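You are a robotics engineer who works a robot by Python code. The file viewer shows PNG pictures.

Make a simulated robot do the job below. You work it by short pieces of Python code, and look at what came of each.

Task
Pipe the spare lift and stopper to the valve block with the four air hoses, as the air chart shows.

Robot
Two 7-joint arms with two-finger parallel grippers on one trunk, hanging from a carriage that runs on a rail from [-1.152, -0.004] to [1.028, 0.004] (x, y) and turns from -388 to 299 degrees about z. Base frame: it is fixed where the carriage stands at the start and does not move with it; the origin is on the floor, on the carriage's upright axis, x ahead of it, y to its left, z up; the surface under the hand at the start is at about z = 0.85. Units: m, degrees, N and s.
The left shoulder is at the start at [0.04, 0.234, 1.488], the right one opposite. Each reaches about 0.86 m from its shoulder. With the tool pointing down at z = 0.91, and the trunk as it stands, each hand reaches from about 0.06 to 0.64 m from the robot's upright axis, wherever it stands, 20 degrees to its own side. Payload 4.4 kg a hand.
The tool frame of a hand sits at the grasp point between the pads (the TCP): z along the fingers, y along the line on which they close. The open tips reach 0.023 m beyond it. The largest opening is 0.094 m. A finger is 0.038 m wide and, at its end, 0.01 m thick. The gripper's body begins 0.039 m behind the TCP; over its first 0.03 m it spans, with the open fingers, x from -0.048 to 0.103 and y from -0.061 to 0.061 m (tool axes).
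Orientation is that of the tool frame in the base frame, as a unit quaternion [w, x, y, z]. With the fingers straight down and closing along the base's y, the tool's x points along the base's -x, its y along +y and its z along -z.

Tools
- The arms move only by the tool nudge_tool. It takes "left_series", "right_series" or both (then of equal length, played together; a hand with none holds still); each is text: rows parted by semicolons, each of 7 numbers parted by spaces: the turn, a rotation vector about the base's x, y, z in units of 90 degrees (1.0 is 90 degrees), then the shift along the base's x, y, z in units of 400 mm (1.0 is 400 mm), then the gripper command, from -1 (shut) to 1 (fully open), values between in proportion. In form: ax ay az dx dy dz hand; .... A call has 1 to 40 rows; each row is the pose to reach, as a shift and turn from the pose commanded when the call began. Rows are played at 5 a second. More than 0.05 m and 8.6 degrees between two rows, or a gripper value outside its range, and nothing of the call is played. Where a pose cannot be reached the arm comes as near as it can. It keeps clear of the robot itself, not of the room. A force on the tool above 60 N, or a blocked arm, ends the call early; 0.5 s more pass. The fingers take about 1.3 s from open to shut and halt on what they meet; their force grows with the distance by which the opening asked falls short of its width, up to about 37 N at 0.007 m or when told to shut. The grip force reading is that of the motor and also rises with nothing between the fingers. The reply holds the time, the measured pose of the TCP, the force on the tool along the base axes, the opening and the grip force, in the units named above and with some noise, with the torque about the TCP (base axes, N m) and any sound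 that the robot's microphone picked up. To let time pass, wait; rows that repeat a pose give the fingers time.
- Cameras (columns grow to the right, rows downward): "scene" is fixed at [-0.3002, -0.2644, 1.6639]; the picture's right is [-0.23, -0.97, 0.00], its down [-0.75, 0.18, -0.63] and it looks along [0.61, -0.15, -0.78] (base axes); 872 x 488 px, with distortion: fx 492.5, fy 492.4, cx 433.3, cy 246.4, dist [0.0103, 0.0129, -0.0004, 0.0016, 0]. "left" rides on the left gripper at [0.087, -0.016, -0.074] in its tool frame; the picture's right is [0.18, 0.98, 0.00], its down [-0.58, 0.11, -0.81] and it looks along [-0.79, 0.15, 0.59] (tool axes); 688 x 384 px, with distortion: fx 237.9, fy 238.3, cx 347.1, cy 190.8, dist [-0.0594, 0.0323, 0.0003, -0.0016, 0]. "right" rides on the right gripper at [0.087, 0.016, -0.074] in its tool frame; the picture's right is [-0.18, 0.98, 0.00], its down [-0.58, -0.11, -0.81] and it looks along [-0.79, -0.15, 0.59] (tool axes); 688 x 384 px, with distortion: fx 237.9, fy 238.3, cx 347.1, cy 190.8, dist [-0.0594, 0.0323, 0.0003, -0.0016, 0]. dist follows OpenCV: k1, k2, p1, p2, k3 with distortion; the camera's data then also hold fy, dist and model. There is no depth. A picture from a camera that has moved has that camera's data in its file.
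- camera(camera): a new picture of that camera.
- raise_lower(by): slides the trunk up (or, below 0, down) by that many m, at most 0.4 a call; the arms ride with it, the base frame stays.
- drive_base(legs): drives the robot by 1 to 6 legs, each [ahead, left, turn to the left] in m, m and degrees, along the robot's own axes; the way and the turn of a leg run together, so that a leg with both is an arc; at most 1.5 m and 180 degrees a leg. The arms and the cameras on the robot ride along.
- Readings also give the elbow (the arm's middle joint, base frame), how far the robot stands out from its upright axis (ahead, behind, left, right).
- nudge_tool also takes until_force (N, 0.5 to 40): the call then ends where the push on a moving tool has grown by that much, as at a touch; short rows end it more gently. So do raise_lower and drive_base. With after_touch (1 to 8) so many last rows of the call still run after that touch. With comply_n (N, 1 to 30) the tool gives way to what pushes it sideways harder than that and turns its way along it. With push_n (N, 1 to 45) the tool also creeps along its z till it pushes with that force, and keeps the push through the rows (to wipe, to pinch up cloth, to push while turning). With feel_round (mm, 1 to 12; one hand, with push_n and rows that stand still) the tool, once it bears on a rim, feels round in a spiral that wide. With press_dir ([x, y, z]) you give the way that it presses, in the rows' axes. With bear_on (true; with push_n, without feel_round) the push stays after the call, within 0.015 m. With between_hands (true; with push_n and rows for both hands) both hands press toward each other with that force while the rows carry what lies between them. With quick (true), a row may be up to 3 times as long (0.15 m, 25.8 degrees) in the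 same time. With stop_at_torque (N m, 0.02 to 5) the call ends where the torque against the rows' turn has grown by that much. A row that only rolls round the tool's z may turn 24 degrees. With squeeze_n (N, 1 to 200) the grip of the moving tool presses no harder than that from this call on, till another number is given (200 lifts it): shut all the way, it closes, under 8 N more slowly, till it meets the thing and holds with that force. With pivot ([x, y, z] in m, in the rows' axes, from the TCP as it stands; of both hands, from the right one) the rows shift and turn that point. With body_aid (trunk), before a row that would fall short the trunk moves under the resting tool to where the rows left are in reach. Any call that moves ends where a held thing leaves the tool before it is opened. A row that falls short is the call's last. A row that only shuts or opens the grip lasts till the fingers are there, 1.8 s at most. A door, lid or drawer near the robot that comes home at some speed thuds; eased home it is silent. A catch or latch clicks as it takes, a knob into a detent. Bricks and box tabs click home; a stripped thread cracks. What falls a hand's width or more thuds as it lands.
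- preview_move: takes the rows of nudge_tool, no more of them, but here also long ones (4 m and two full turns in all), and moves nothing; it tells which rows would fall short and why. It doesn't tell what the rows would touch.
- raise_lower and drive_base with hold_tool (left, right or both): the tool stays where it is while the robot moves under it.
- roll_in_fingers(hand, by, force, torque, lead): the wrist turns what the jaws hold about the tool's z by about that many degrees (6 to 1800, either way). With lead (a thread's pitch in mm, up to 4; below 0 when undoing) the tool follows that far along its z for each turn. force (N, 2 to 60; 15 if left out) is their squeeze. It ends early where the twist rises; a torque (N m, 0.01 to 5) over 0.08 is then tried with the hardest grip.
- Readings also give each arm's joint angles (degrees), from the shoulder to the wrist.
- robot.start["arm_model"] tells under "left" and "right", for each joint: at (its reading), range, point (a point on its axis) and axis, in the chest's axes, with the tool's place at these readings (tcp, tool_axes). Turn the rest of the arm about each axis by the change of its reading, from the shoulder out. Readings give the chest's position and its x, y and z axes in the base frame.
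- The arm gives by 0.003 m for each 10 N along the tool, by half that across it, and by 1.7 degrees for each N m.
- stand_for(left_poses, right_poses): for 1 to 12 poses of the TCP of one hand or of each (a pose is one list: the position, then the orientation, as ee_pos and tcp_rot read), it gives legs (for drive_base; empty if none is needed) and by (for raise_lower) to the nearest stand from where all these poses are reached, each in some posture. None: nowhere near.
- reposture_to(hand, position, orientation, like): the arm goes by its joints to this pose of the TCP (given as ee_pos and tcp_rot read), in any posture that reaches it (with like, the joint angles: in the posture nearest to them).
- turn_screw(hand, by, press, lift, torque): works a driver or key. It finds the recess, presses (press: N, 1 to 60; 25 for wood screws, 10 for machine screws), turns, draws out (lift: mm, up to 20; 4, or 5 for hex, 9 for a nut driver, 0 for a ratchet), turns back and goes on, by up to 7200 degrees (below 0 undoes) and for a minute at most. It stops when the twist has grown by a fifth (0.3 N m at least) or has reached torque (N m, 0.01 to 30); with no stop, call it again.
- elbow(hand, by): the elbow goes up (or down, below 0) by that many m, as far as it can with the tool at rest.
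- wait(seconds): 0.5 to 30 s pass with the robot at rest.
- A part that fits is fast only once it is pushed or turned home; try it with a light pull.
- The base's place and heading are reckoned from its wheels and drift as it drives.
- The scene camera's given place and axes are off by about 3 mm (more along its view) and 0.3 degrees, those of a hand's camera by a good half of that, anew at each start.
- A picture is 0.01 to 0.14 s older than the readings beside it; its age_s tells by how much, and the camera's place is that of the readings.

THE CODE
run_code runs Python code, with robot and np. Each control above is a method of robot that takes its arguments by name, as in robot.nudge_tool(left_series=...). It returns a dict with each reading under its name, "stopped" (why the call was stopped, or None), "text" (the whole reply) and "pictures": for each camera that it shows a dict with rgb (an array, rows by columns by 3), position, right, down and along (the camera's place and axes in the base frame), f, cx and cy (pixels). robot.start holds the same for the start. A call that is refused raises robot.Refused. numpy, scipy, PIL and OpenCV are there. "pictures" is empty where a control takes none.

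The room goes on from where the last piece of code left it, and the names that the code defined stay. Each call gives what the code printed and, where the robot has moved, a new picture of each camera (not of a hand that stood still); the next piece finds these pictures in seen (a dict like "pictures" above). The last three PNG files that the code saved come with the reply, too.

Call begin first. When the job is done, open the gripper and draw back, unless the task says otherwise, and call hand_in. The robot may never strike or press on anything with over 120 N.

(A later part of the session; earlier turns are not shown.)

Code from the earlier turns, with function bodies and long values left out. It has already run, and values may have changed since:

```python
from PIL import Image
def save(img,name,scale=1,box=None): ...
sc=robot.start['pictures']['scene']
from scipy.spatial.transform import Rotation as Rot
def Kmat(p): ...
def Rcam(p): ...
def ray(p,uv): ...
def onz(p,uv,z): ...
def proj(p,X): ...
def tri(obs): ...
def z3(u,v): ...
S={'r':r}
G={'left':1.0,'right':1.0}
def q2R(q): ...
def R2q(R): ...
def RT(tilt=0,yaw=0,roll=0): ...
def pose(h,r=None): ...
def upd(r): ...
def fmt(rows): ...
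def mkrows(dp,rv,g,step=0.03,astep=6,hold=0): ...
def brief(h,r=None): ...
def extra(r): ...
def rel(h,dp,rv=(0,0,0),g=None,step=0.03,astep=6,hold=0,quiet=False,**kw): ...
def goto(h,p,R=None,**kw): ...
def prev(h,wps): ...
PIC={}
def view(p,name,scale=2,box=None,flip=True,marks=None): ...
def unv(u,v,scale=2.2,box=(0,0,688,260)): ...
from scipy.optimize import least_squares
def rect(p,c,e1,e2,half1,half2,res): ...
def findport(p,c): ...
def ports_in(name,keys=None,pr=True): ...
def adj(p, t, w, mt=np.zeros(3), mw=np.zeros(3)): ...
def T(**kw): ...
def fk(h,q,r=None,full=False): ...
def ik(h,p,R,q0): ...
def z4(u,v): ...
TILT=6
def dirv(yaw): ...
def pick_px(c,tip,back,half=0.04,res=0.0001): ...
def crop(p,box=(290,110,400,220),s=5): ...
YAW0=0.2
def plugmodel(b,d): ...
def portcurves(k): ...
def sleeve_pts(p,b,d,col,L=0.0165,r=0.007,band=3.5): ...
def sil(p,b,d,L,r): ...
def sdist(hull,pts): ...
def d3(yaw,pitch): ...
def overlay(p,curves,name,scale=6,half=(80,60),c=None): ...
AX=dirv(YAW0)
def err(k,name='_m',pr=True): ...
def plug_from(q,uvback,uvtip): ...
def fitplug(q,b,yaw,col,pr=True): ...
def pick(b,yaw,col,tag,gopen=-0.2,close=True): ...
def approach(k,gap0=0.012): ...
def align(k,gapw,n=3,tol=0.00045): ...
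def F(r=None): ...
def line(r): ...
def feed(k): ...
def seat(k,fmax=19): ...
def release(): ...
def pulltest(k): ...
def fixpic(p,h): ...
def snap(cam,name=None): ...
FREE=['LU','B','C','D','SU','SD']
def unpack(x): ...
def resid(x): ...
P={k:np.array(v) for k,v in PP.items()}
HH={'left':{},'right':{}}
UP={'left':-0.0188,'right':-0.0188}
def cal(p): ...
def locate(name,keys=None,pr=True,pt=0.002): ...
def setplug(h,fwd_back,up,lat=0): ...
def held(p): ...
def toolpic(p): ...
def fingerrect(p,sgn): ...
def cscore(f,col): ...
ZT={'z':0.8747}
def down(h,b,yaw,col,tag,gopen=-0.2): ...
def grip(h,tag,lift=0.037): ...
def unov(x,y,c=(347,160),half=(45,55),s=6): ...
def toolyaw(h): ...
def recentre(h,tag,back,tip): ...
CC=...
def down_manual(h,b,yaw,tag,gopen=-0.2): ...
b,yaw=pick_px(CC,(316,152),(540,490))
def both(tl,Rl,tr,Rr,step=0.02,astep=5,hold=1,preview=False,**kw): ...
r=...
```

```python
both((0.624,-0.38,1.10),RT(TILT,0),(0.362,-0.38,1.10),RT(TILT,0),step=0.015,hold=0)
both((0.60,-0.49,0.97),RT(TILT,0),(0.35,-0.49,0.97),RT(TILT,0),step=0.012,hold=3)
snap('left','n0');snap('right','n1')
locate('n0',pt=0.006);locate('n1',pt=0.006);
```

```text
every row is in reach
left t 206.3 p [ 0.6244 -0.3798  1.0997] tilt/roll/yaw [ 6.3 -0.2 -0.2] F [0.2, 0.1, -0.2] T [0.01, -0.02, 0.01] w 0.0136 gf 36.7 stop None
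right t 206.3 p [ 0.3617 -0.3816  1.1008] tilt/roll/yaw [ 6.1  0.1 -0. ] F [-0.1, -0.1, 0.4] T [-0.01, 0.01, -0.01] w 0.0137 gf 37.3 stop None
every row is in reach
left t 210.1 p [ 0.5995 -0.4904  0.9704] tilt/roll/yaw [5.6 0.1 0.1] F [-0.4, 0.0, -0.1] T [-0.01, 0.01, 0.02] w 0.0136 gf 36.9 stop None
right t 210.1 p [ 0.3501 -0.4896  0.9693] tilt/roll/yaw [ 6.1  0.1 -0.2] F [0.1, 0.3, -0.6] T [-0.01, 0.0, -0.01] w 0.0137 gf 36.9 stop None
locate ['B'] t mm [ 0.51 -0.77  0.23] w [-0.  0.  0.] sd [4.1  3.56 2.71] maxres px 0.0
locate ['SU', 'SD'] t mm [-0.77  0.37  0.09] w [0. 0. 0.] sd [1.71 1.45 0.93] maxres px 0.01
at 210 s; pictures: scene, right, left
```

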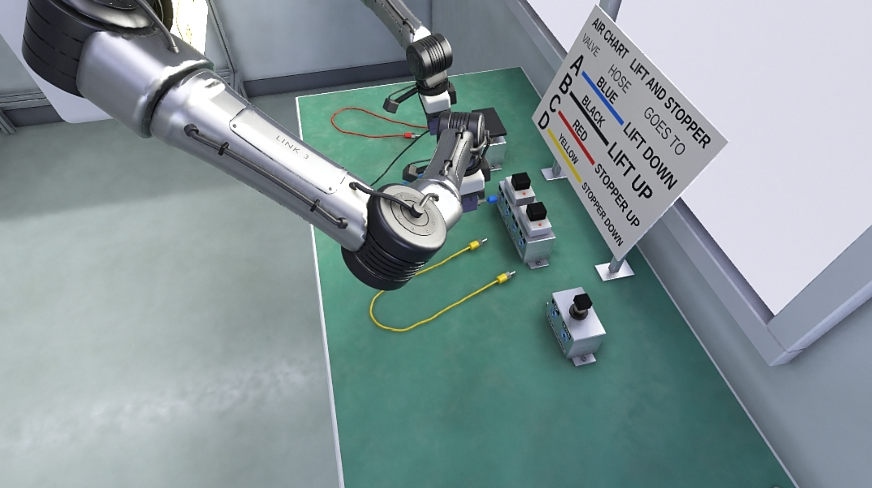

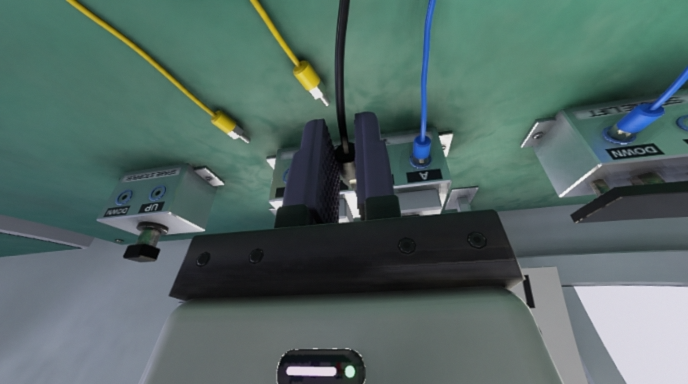

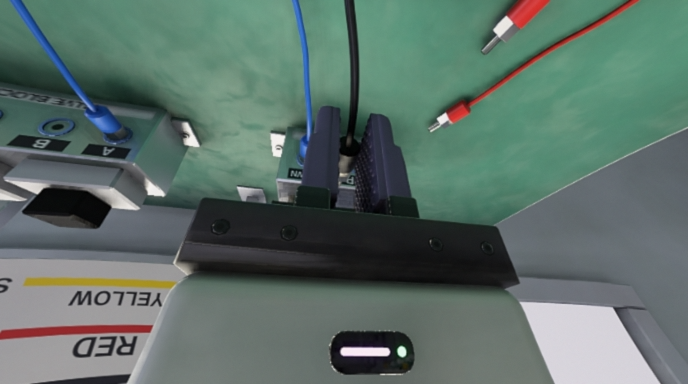

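```python
EST={'left':None,'right':None}
_rel=rel
def rel(h,dp,rv=(0,0,0),**kw):
    r=_rel(h,dp,rv,**kw)
    if EST[h] is not None:
        if r['stopped']: EST[h]=None
        else:
            c,Cv=EST[h]; EST[h]=(c+np.array(dp,float),Cv+np.eye(3)*(0.00035**2+(0.004*np.linalg.norm(dp))**2))
    return r
def fix(h,name='_m',pr=True,pt=0.0012):
    snap(h,name); p=cal(PIC[name]); PIC['_']=p; o=ports_in('_',FREE,pr=False); ks=[k for k in o if o[k]['s1']>0.68 and o[k]['s2']>0.8]
    W=None if EST[h] is None else np.linalg.inv(np.linalg.cholesky(EST[h][1]))
    def f(x):
        q=adj(p,x[:3],x[3:]); res=[x[:3]/pt,x[3:]/np.radians([0.06,0.06,0.12])]
        if W is not None: res.append(W@(q['tcp']-EST[h][0]))
        if ks: res.append(((proj(q,np.array([P[k] for k in ks]))-np.array([o[k]['hole'] for k in ks]))/0.15).ravel())
        return np.concatenate(res)
    s=least_squares(f,np.zeros(6),x_scale=0.001); Cv=np.linalg.inv(s.jac.T@s.jac)[:3,:3]
    q=adj(p,s.x[:3],s.x[3:]); q['ks']=ks; EST[h]=(q['tcp'].copy(),Cv)
    if pr: print('fix',h,ks,'t',np.round(s.x[:3]*1000,2),'sd',np.round(np.sqrt(np.diag(Cv))*1000,2),'cost %.1f'%s.cost)
    return q
def err(h,k,pr=True):
    q=fix(h,pr=pr); e=q['tcp']+q['R']@HH[h]['tip']-P[k]; gap=-e@AX; lat=e+gap*AX
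    ang=Rot.from_matrix(q['R']@RT(TILT,YAW0).T).as_rotvec()
    print(k,q['ks'],'gap %.2f lat x %.2f z %.2f'%(gap*1000,lat[0]*1000,lat[2]*1000),'ang',np.round(np.degrees(ang),2))
    return gap,lat,ang,q
def totip(h,q,tip,**kw):
    Rg=RT(TILT,YAW0); rv=Rot.from_matrix(Rg@q['R'].T).as_rotvec()
    if np.degrees(np.linalg.norm(rv))<0.35: rv=np.zeros(3); Rg=q['R']
    return rel(h,tip-Rg@HH[h]['tip']-q['tcp'],rv,hold=2,quiet=True,**kw)
goto('left',(0.555,-0.495,0.955),RT(TILT,YAW0),step=0.015,hold=2,quiet=True); q=fix('left','n2',pt=0.003)
totip('left',q,P['LU']-AX*0.025+np.array([0.035,0,0.012]),step=0.015); q=fix('left','n3')
totip('left',q,P['LU']-AX*0.012+np.array([0.028,0,0.0]),step=0.01); q=fix('left','n4')
totip('left',q,P['LU']-AX*0.008,step=0.008); gap,lat,ang,q=err('left','LU')
overlay(q,held(q)+portcurves('LU'),'a.png',6,(60,60),c=(347,165)); view(PIC['n4'],'b.png',2.2,(0,0,688,260))
```

```text
fix left ['B', 'C'] t [-0.28 -0.37  0.31] sd [0.62 0.88 0.52] cost 0.0
fix left ['LU'] t [-0.71 -0.93 -1.  ] sd [0.2  0.68 0.42] cost 1.8
fix left [] t [-1.07  0.82 -0.12] sd [0.39 0.63 0.48] cost 0.7
fix left [] t [-0.65  0.74  0.16] sd [0.49 0.62 0.53] cost 0.4
LU [] gap 7.74 lat x 0.13 z -0.16 ang [ 0.05  0.21 -0.02]
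at 216 s; pictures: scene, left, a.png, b.png
```

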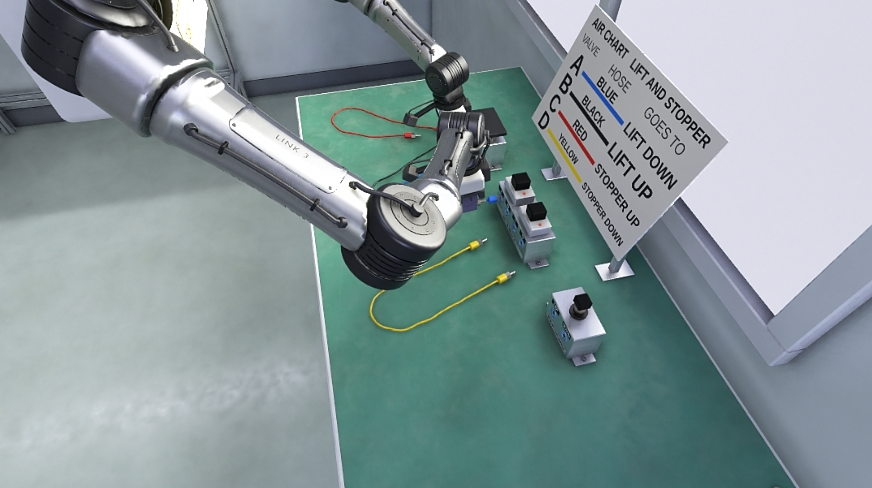

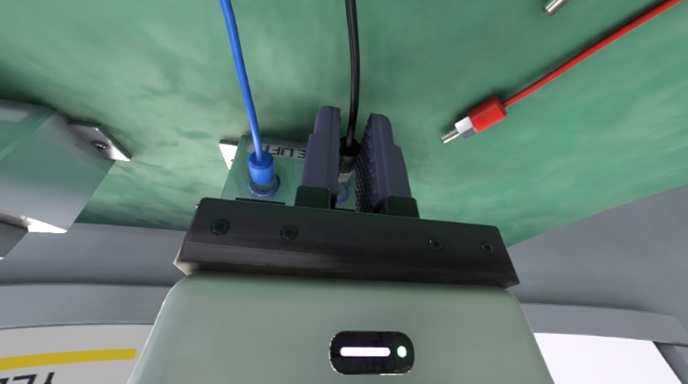

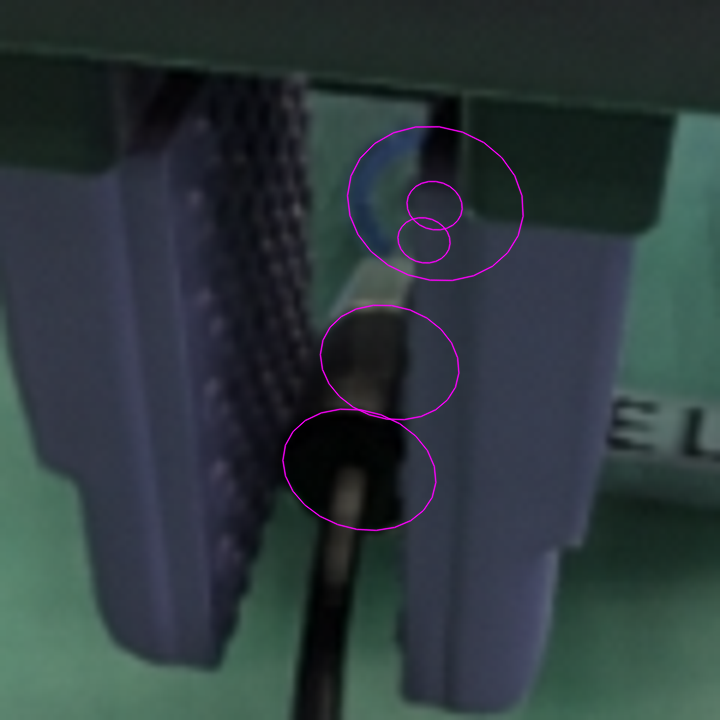

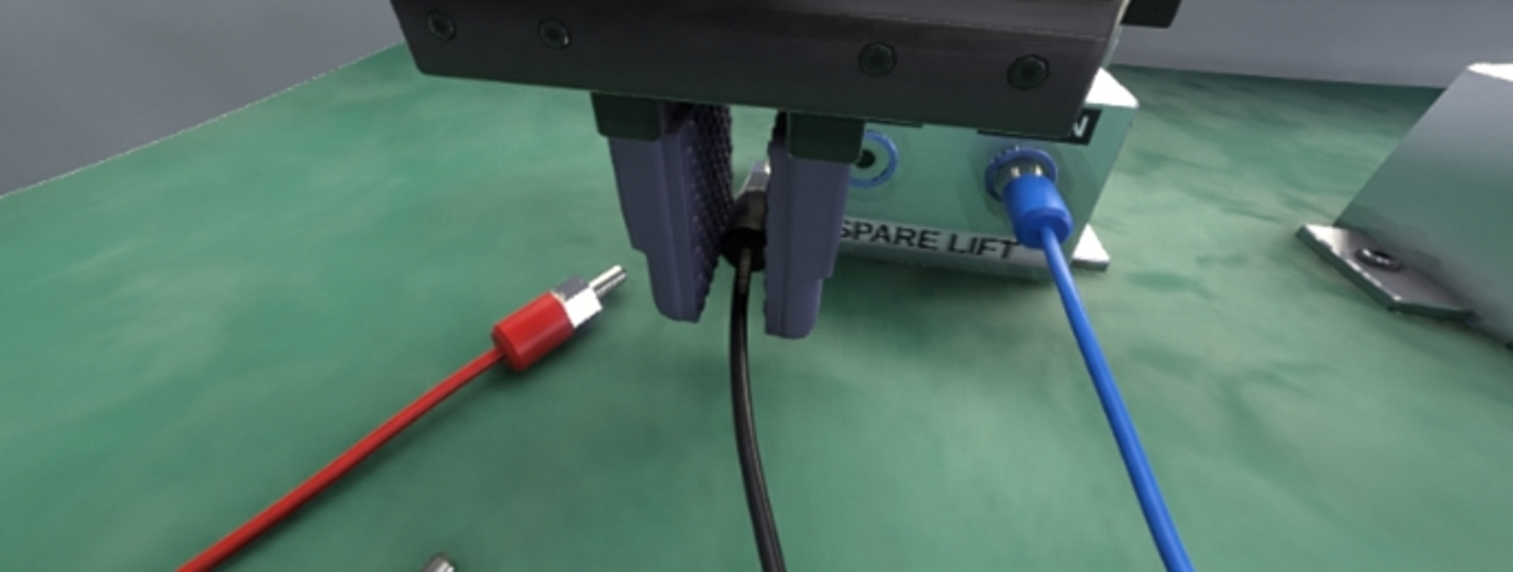

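```python
def F(h): return np.array(S['r'][h+'_wrist_force'])
def line(h,r):
    ex=[l for l in r['text'].split('\n') if l.startswith('heard')]
    print('   F',r[h+'_wrist_force'],'y %.4f'%r[h+'_ee_pos'][1],'w',r[h+'_gripper_width'],'stop' if r['stopped'] else '',ex,end=' ')
def step(h,k,d,**kw):
    r=rel(h,AX*d,step=0.001,quiet=True,**kw); line(h,r)
    if np.linalg.norm(F(h))>2.5: EST[h]=None
    return r,err(h,k,pr=False)[0]
def feed(h,k,gap):
    if gap>0.003: r,gap=step(h,k,gap-0.001,until_force=4,hold=1)
    for i in range(5):
        r,gap=step(h,k,0.0025,until_force=6,hold=2)
        if r['stopped'] or gap<-0.006 or F(h)[1]>6: break
    ok=gap<-0.005 and F(h)[1]<8 and not r['stopped']; print('entered' if ok else 'NOT ENTERED'); return ok
def seat(h,k,fmax=19):
    snapd=False
    for i in range(10):
        r,gap=step(h,k,0.002,until_force=15,hold=2)
        if 'snap' in r['text']: snapd=True
        if F(h)[1]>fmax or (snapd and F(h)[1]>14) or gap<-0.019: break
    print('snap' if snapd else 'NO SNAP'); return snapd
def pulltest(h,k):
    f=F(h)[1]
    if f>3: step(h,k,-f/3100,hold=4)
    for i in range(7):
        step(h,k,-0.001,hold=4)
        if F(h)[1]<-5: break
    ok=F(h)[1]<-5; print('held' if ok else 'NOT HELD')
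    if ok:
        for i in range(6):
            step(h,k,0.002,hold=2,until_force=15)
            if F(h)[1]>12: break
        for i in range(4):
            if abs(F(h)[1])<1.5: break
            step(h,k,-F(h)[1]/3400,hold=4)
    return ok
def release(h):
    EST[h]=None
    rel(h,(0,0,0),g=-0.4,hold=1,quiet=True)
    r=rel(h,-AX*0.010+np.array([0,0,0.014]),step=0.005,until_force=6,quiet=True)
    if r['stopped']: brief(h); return
    rel(h,-AX*0.02+np.array([0,0,0.04]),step=0.015,quiet=True); brief(h)
if feed('left','LU',gap) and seat('left','LU') and pulltest('left','LU'): release('left')
```

```text
F [-0.2, -0.1, 0.2] y -0.5433 w 0.0136  [] LU [] gap 1.05 lat x 0.10 z -0.16 ang [ 0.05  0.25 -0.03]
   F [0.3, 1.3, 0.7] y -0.5456 w 0.0136 stop [] LU [] gap -1.25 lat x 0.06 z 0.30 ang [-0.04  0.26 -0.07]
NOT ENTERED
at 220 s; pictures: scene, left
```

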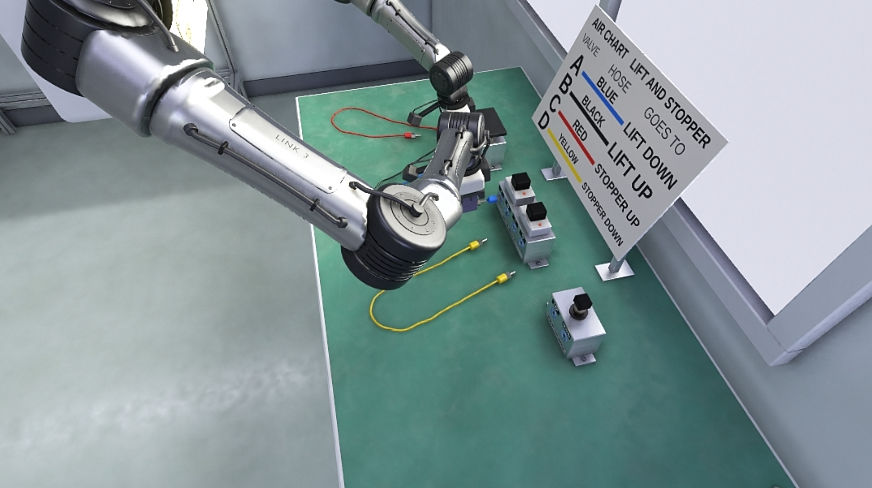

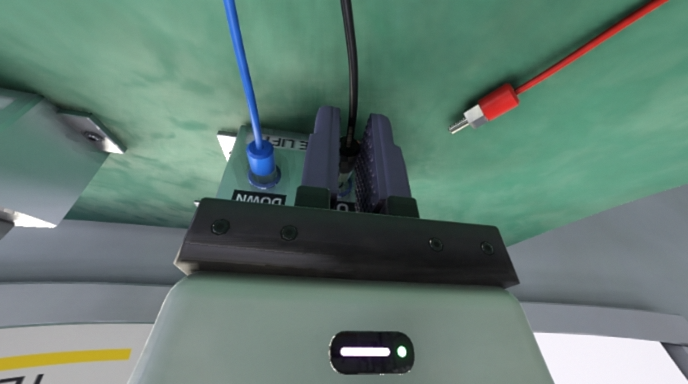

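```python
print(S['r']['stopped'])
for i in range(3):
    r,gap=step('left','LU',0.0008,hold=4); print('      T',r['left_ft_torque'])
    if F('left')[1]>6: break
q=fix('left'); overlay(q,held(q)+portcurves('LU')+portcurves('LD'),'a.png',6,(110,60),c=(320,165));
```

```text
stopped in row 5 (left hand): the force on the tool changed by as much as was asked; the commanded pose now lies on the row's line, as far along as the tool got
   F [0.0, 1.7, 1.0] y -0.5457 w 0.0136  [] LU [] gap -1.67 lat x 0.08 z 0.24 ang [ 0.03  0.24 -0.04]
      T [0.01, -0.04, 0.03]
   F [0.5, 2.3, -0.1] y -0.5458 w 0.0136  [] LU [] gap -2.09 lat x 0.10 z 0.30 ang [ 0.02  0.23 -0.03]
      T [0.02, -0.02, 0.01]
   F [0.9, 1.7, 1.4] y -0.5469 w 0.0136  [] LU [] gap -2.84 lat x -0.32 z 0.49 ang [-0.01  0.14 -0.11]
      T [0.05, 0.0, 0.03]
fix left [] t [ 0.64 -0.09 -0.28] sd [0.59 0.59 0.59] cost 0.2
at 223 s; pictures: scene, a.png
```

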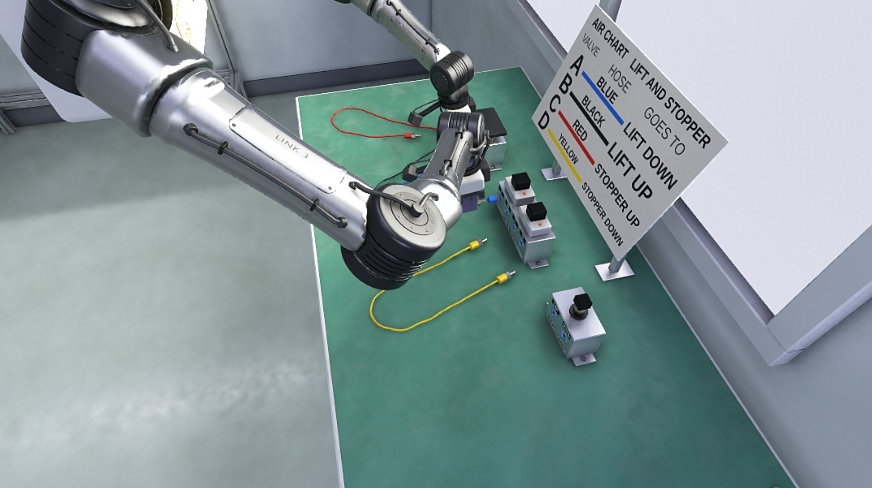

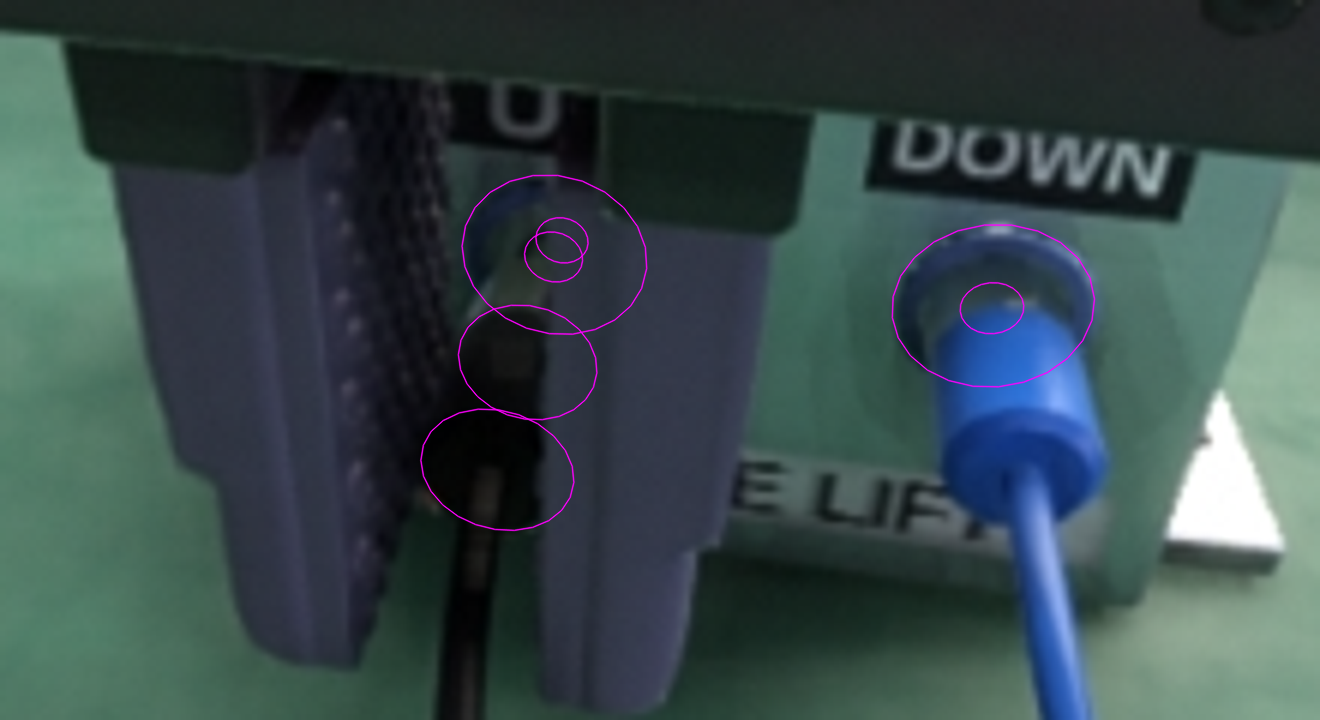

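```python
if feed('left','LU',gap) and seat('left','LU') and pulltest('left','LU'): release('left')
```

```text
F [1.0, 4.1, 1.9] y -0.5482 w 0.0136  [] LU [] gap -5.17 lat x 0.35 z 1.76 ang [0.14 0.31 0.  ]
   F [0.6, 3.9, 1.8] y -0.5506 w 0.0136  [] LU [] gap -5.94 lat x 0.36 z 0.53 ang [0.08 0.15 0.04]
   F [2.0, 7.9, 3.3] y -0.5535 w 0.0136  [] LU [] gap -8.32 lat x -1.13 z 1.06 ang [ 0.23  0.2  -0.  ]
entered
   F [2.4, 10.4, 3.7] y -0.5532 w 0.0136  [] LU [] gap -7.87 lat x -0.71 z 0.92 ang [0.32 0.29 0.06]
   F [1.4, 8.4, 4.7] y -0.5572 w 0.0136  ['heard: snap'] LU [] gap -11.76 lat x 1.03 z 0.90 ang [0.14 0.17 0.05]
   F [0.4, 9.3, 5.6] y -0.5580 w 0.0136  [] LU [] gap -13.25 lat x 0.92 z 0.35 ang [0.15 0.25 0.01]
   F [1.5, 12.0, 4.4] y -0.5581 w 0.0136  [] LU [] gap -13.62 lat x -0.48 z 1.21 ang [0.37 0.32 0.01]
   F [2.7, 21.1, 9.7] y -0.5582 w 0.0136  [] LU [] gap -13.65 lat x -0.00 z 0.98 ang [ 0.49  0.07 -0.02]
snap
   F [0.2, 2.8, 0.4] y -0.5581 w 0.0136  [] LU [] gap -13.73 lat x -0.02 z -0.07 ang [0.16 0.2  0.  ]
   F [0.4, -0.2, -0.1] y -0.5580 w 0.0136  [] LU [] gap -13.28 lat x -0.03 z -0.04 ang [ 0.08  0.2  -0.04]
   F [-0.9, -3.1, -0.9] y -0.5580 w 0.0136  [] LU [] gap -13.85 lat x -0.02 z 0.27 ang [ 0.05  0.33 -0.17]
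   F [0.5, -4.2, -1.8] y -0.5579 w 0.0136  [] LU [] gap -13.88 lat x 0.50 z 1.35 ang [-0.14  0.23 -0.01]
   F [0.4, -7.0, -3.6] y -0.5579 w 0.0136  [] LU [] gap -13.82 lat x 0.49 z 1.35 ang [-0.23  0.25 -0.05]
held
   F [0.6, -3.6, -0.9] y -0.5579 w 0.0136  [] LU [] gap -13.81 lat x 0.46 z 1.40 ang [-0.16  0.21  0.  ]
   F [0.7, 3.1, 1.8] y -0.5579 w 0.0136  [] LU [] gap -13.09 lat x 0.08 z 1.65 ang [-0.    0.12 -0.05]
   F [1.8, 7.4, 3.1] y -0.5580 w 0.0136  [] LU [] gap -14.83 lat x 0.33 z 0.82 ang [0.09 0.14 0.03]
   F [1.9, 11.0, 5.6] y -0.5581 w 0.0136  [] LU [] gap -13.60 lat x -0.71 z 0.07 ang [ 0.39  0.26 -0.04]
   F [2.7, 16.0, 9.1] y -0.5581 w 0.0136  [] LU [] gap -13.62 lat x -0.78 z 0.09 ang [0.43 0.19 0.02]
   F [0.9, 4.0, 1.5] y -0.5581 w 0.0136  [] LU [] gap -13.28 lat x -0.65 z 1.75 ang [0.25 0.09 0.05]
   F [0.5, 3.5, 0.5] y -0.5580 w 0.0136  [] LU [] gap -13.31 lat x -0.65 z 1.73 ang [0.17 0.12 0.02]
   F [0.2, -0.2, -0.2] y -0.5580 w 0.0136  [] LU [] gap -12.92 lat x -0.28 z 1.22 ang [ 0.12  0.24 -0.  ]
left t 251.2 p [ 0.6247 -0.5284  0.9642] tilt/roll/yaw [6.  0.2 0.2] F [0.3, 1.0, -0.9] T [0.0, 0.01, 0.0] w 0.029 gf 0.1 stop None
at 251 s; pictures: scene, left
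```

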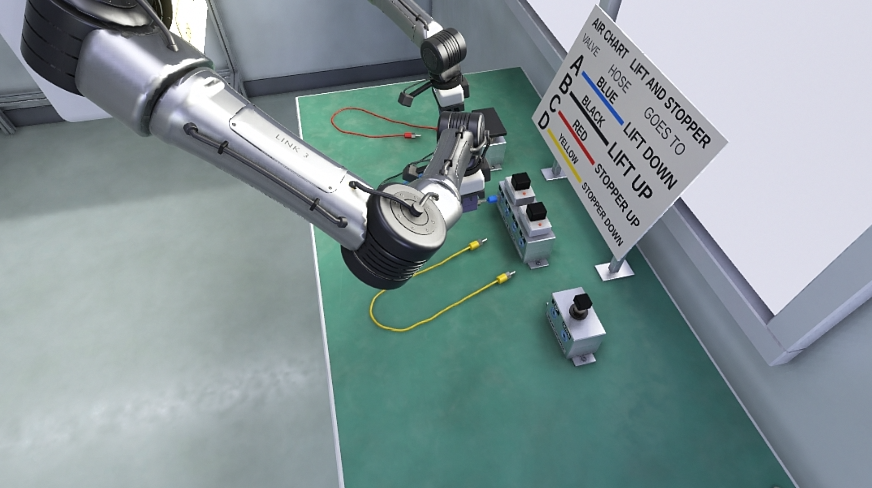

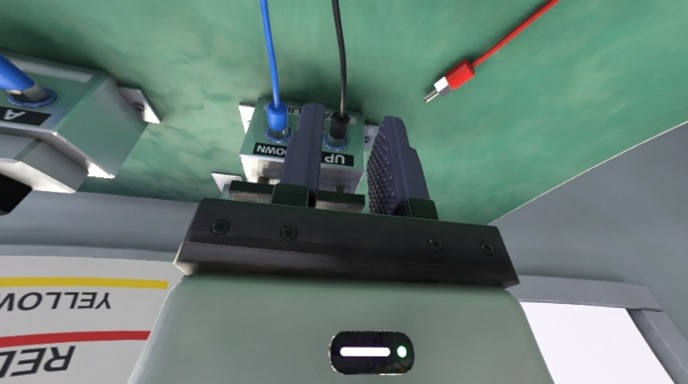

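```python
FREE.remove('LU')
goto('left',(0.66,-0.45,1.05),RT(TILT,0),quiet=True)
EST['right']=None; q=fix('right',pt=0.002)
totip('right',q,P['B']-AX*0.03+np.array([0,0,0.01]),step=0.012); q=fix('right')
totip('right',q,P['B']-AX*0.012,step=0.008); gap,lat,ang,q=err('right','B')
totip('right',q,P['B']-AX*0.004,step=0.004,until_force=4); gap,lat,ang,q=err('right','B')
overlay(q,held(q)+portcurves('B'),'a.png',6,(60,60),c=(347,165));
```

```text
fix right ['SU', 'SD'] t [-0.62  0.36  0.05] sd [1.17 1.02 0.68] cost 0.1
fix right ['D', 'SU', 'SD'] t [0.43 0.87 0.74] sd [0.23 0.46 0.26] cost 0.8
fix right ['D', 'SU', 'SD'] t [ 0.39 -0.58  0.4 ] sd [0.21 0.38 0.22] cost 1.0
B ['D', 'SU', 'SD'] gap 12.38 lat x 0.26 z 0.06 ang [ 0.01  0.02 -0.27]
fix right ['D', 'SU'] t [-0.37  0.95  0.34] sd [0.2  0.35 0.21] cost 0.8
B ['D', 'SU'] gap 3.73 lat x -0.21 z 0.22 ang [-0.13  0.01 -0.23]
at 257 s; pictures: scene, right, left, a.png
```

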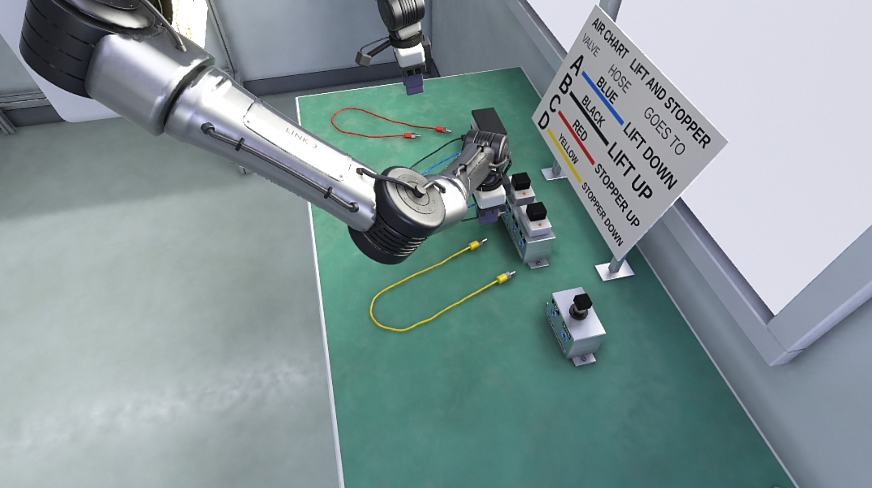

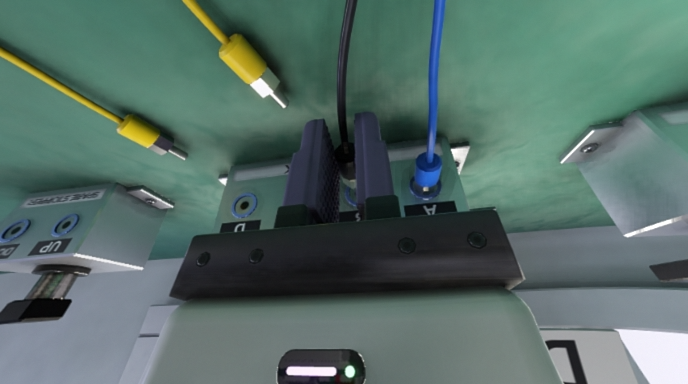

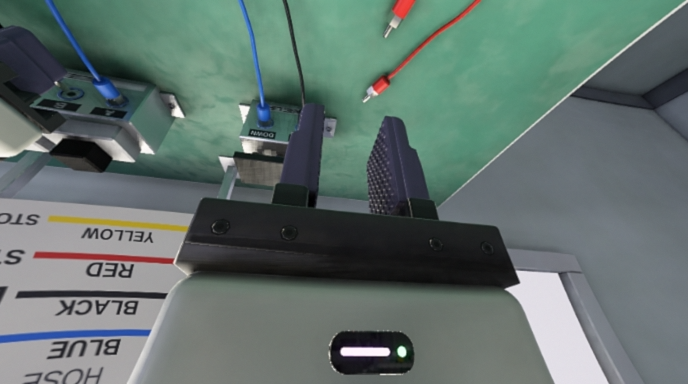

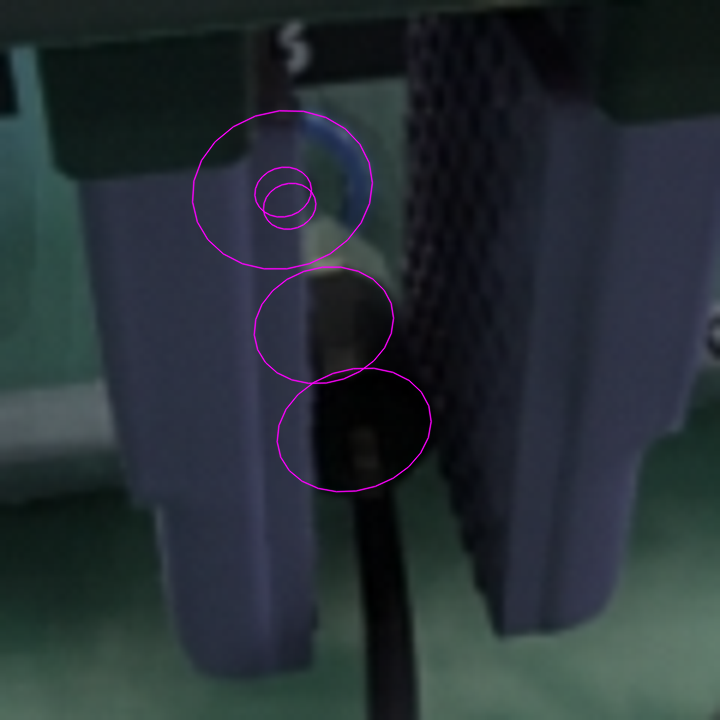

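```python
if feed('right','B',gap) and seat('right','B') and pulltest('right','B'): release('right')
```

```text
F [-0.1, -0.5, 0.6] y -0.5428 w 0.0137  [] B ['D', 'SU'] gap 1.14 lat x -0.48 z 0.12 ang [ 0.04  0.02 -0.29]
   F [-0.3, 0.1, -0.8] y -0.5462 w 0.0137  [] B ['D', 'SU'] gap -1.25 lat x -0.36 z 0.60 ang [-0.02 -0.03 -0.29]
   F [1.2, 1.9, 0.5] y -0.5484 w 0.0137  [] B ['D', 'SU'] gap -3.31 lat x 0.33 z 0.37 ang [-0.01 -0.1  -0.17]
   F [1.2, 3.3, -1.1] y -0.5479 w 0.0137  [] B ['D', 'SU'] gap -4.23 lat x 0.57 z 0.45 ang [ 0.26 -0.09 -0.08]
   F [0.2, 2.7, 0.9] y -0.5503 w 0.0137  [] B ['D'] gap -7.97 lat x -0.26 z -0.26 ang [ 0.07 -0.11 -0.11]
entered
   F [-0.2, 4.1, 2.3] y -0.5533 w 0.0137  [] B ['D', 'SU'] gap -8.19 lat x 0.49 z 0.43 ang [ 0.08 -0.11 -0.15]
   F [1.1, 7.8, 2.6] y -0.5533 w 0.0137  [] B ['D', 'SU'] gap -9.68 lat x 0.09 z -0.05 ang [ 0.16 -0.04 -0.25]
   F [-0.5, 10.3, 3.6] y -0.5537 w 0.0137  [] B ['D', 'SU'] gap -9.94 lat x 0.43 z 0.34 ang [ 0.23 -0.06 -0.28]
   F [-0.4, 12.5, 5.9] y -0.5547 w 0.0137  [] B ['D', 'SU'] gap -11.03 lat x 0.26 z 0.00 ang [ 0.37  0.01 -0.31]
   F [-0.4, 8.3, 4.2] y -0.5586 w 0.0137  ['heard: snap'] B ['D', 'SU'] gap -14.11 lat x 0.51 z 0.43 ang [ 0.23 -0.07 -0.19]
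   F [-0.6, 13.5, 6.1] y -0.5590 w 0.0137  [] B ['D'] gap -14.62 lat x 0.50 z 0.41 ang [ 0.29 -0.09 -0.23]
   F [0.0, 18.3, 8.5] y -0.5590 w 0.0137  [] B ['D'] gap -15.05 lat x 0.10 z -0.07 ang [ 0.41 -0.06 -0.12]
snap
   F [0.8, 3.4, 2.2] y -0.5589 w 0.0137  [] B ['D'] gap -14.99 lat x 0.14 z 0.02 ang [ 0.19 -0.04 -0.13]
   F [0.3, 3.2, 0.6] y -0.5589 w 0.0137  [] B ['D'] gap -15.02 lat x 0.09 z -0.01 ang [ 0.12 -0.04 -0.17]
   F [2.3, -1.6, -0.9] y -0.5589 w 0.0137  [] B ['D'] gap -14.47 lat x 0.58 z 0.44 ang [ 0.06 -0.16 -0.11]
   F [1.4, -3.8, -2.2] y -0.5589 w 0.0137  [] B ['D'] gap -14.47 lat x 0.56 z 0.44 ang [-0.   -0.16 -0.11]
   F [1.8, -5.1, -2.5] y -0.5588 w 0.0137  [] B ['D'] gap -15.07 lat x 0.10 z 0.07 ang [-0.11 -0.1  -0.21]
held
   F [1.9, -1.0, 0.7] y -0.5588 w 0.0137  [] B ['D'] gap -15.70 lat x -0.22 z -0.15 ang [-0.04 -0.13 -0.31]
   F [1.6, 4.6, 2.6] y -0.5589 w 0.0137  [] B ['D'] gap -15.31 lat x -0.18 z -0.07 ang [-0.   -0.12 -0.14]
   F [2.1, 9.5, 4.0] y -0.5589 w 0.0137  [] B ['D'] gap -14.35 lat x 0.62 z 0.19 ang [ 0.18  0.07 -0.04]
   F [1.0, 14.5, 5.8] y -0.5590 w 0.0137  [] B ['D'] gap -14.30 lat x 0.68 z 0.21 ang [ 0.28  0.13 -0.08]
   F [1.3, 4.5, 2.5] y -0.5589 w 0.0137  [] B ['D'] gap -14.31 lat x 0.67 z 0.20 ang [ 0.13  0.11 -0.09]
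   F [1.3, 2.5, 1.6] y -0.5589 w 0.0137  [] B ['D'] gap -14.35 lat x 0.61 z 0.19 ang [ 0.08  0.1  -0.12]
   F [0.3, 1.1, -0.1] y -0.5589 w 0.0137  [] B ['D'] gap -14.52 lat x 0.37 z 0.27 ang [ 0.06 -0.08 -0.12]
right t 287.7 p [ 0.3604 -0.5292  0.9644] tilt/roll/yaw [ 5.9  0.1 -0.1] F [-0.2, 0.7, -0.8] T [0.0, -0.02, 0.0] w 0.0287 gf 0.1 stop None
at 288 s; pictures: scene, right
```

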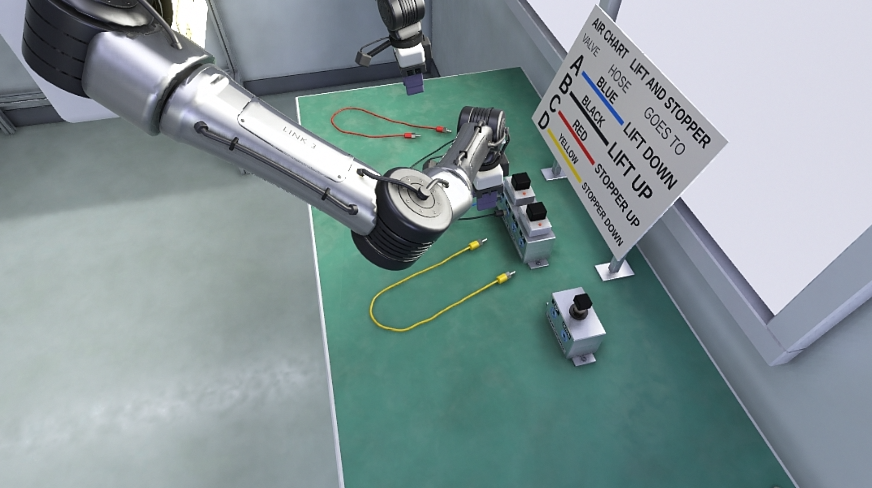

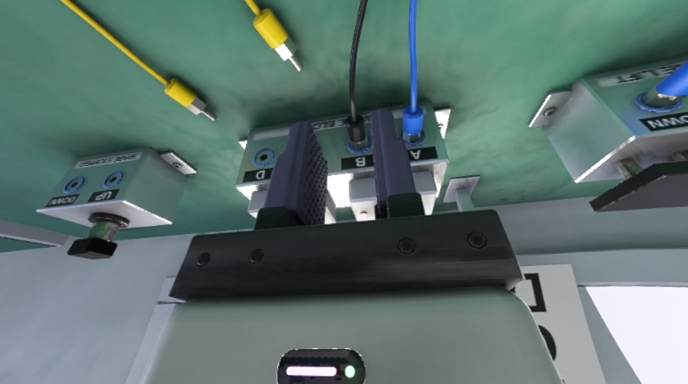

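```python
FREE.remove('B'); EST['right']=None
q=fix('right','y0')
b,yaw=plug_from(q,(170,85),(213,119)); b,yaw=fitplug(q,b,yaw,'yellow')
b1,yaw1=plug_from(q,(262,15),(299,69)); b1,yaw1=fitplug(q,b1,yaw1,'yellow')
g=b-0.0045*dirv(yaw); EST['right']=None
goto('right',(g[0],g[1],0.945),RT(TILT,yaw),g=-0.2,hold=1)
down('right',b,yaw,'yellow','y2')
```

```text
fix right ['D', 'SU', 'SD'] t [1.3  0.81 0.22] sd [0.24 0.45 0.35] cost 1.2
back [ 0.2184 -0.5267  0.8567] yaw 14.9 len 0.0405
fit [ 0.2186 -0.5265 15.9406] medres 0.18 n 108
back [ 0.3154 -0.4955  0.8567] yaw 14.4 len 0.0407
fit [ 0.3145 -0.496  17.0447] medres 0.35 n 130
right t 289.3 p [ 0.2181 -0.523   0.9452] tilt/roll/yaw [ 6.2 -0.2 16.1] F [0.6, 0.3, 0.6] T [-0.02, 0.03, 0.01] w 0.0372 gf 0.0 stop None
    right joints allow a turn about the tool's z of: [150.0, -210.0]
fit [ 0.2193 -0.5268 17.5871] medres 0.25 n 134
right t 293.9 p [ 0.2172 -0.5225  0.8749] tilt/roll/yaw [ 5.8  0.4 17.1] F [0.3, 0.0, -0.3] T [0.01, -0.01, 0.0] w 0.0372 gf 0.1 stop stopped in row 8 (right hand): the force on the tool changed by as much as was asked; the commanded pose now lies on the row's line, as far along as the tool got
fit [ 0.0006 -0.0047 -0.8552] medres 0.30 n 135
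at 294 s; pictures: scene, right, a.png
```

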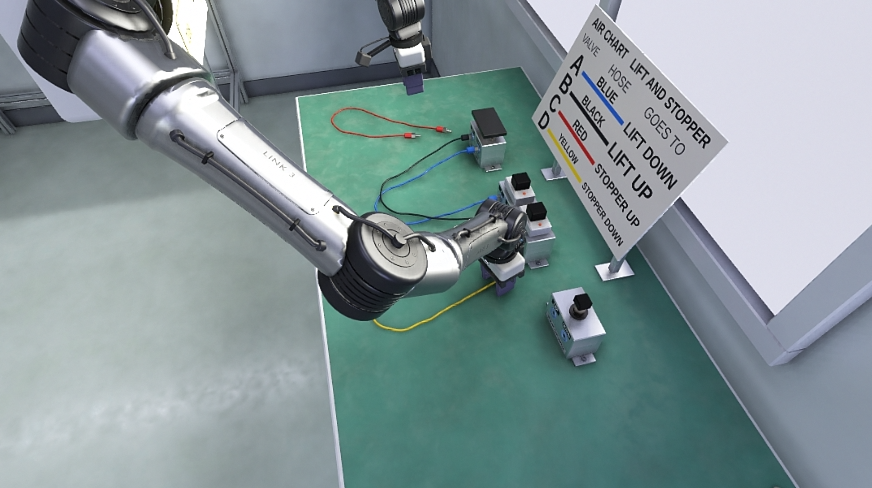

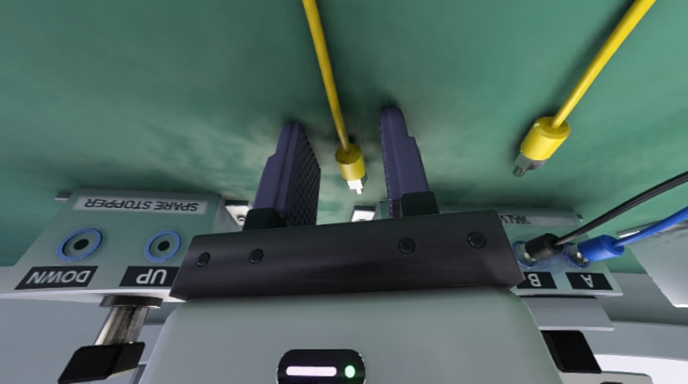

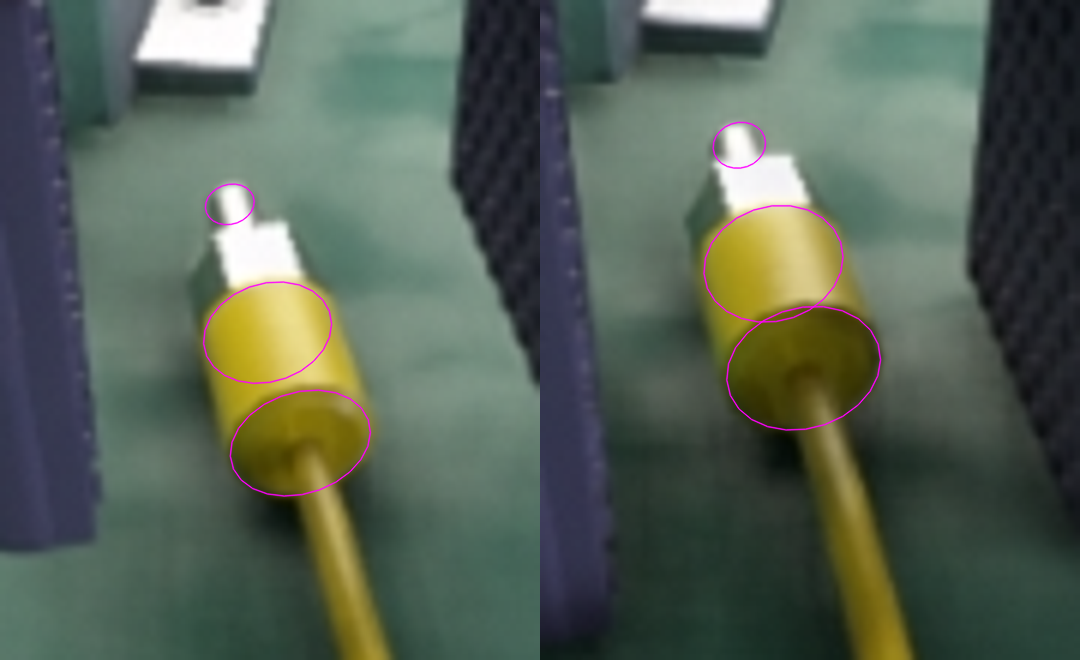

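```python
grip('right','y2')
EST['right']=None; q=fix('right')
totip('right',q,P['SD']-AX*0.03+np.array([0.0,0,0.005]),step=0.012); gap,lat,ang,q=err('right','SD')
ims=[]
for n in('R5','y0','R3'):
    qq=cal(PIC[n]); cs=[np.array([[0.06,-0.602,z],[0.10,-0.602,z],[0.10,-0.636,z],[0.06,-0.636,z],[0.06,-0.602,z]]) for z in(0.96,)]
    ims.append(overlay(qq,cs,None,5,(50,50)))
Image.fromarray(np.hstack(ims)).save('a.png')
for uv in [(574,295),(589,293),(592,304),(578,307)]: print(onz(sc,uv,0.96),onz(sc,uv,0.97))
```

```text
right t 295.7 p [ 0.2172 -0.5225  0.8748] tilt/roll/yaw [ 5.8  0.4 17.1] F [-0.8, 0.3, -0.2] T [0.02, -0.04, 0.0] w 0.0135 gf 37.3 stop None
right t 296.9 p [ 0.217  -0.5224  0.912 ] tilt/roll/yaw [ 5.8  0.4 17.1] F [-0.3, -0.3, 0.3] T [0.02, -0.01, 0.02] w 0.0135 gf 37.4 stop None
fix right ['D', 'SU', 'SD'] t [-0.46 -0.64  0.36] sd [0.19 0.17 0.13] cost 1.0
fix right ['SU'] t [-1.27  0.55  0.87] sd [0.22 0.57 0.32] cost 1.3
SD ['SU'] gap 29.55 lat x 0.34 z 5.00 ang [ 0.16  0.01 -0.02]
[ 0.0973 -0.6058  0.96  ] [ 0.0916 -0.601   0.97  ]
[ 0.0952 -0.6323  0.96  ] [ 0.0896 -0.6271  0.97  ]
[ 0.0735 -0.6277  0.96  ] [ 0.0682 -0.6226  0.97  ]
[ 0.0735 -0.6025  0.96  ] [ 0.0682 -0.5977  0.97  ]
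at 300 s; pictures: scene, right, b.png, a.png
```

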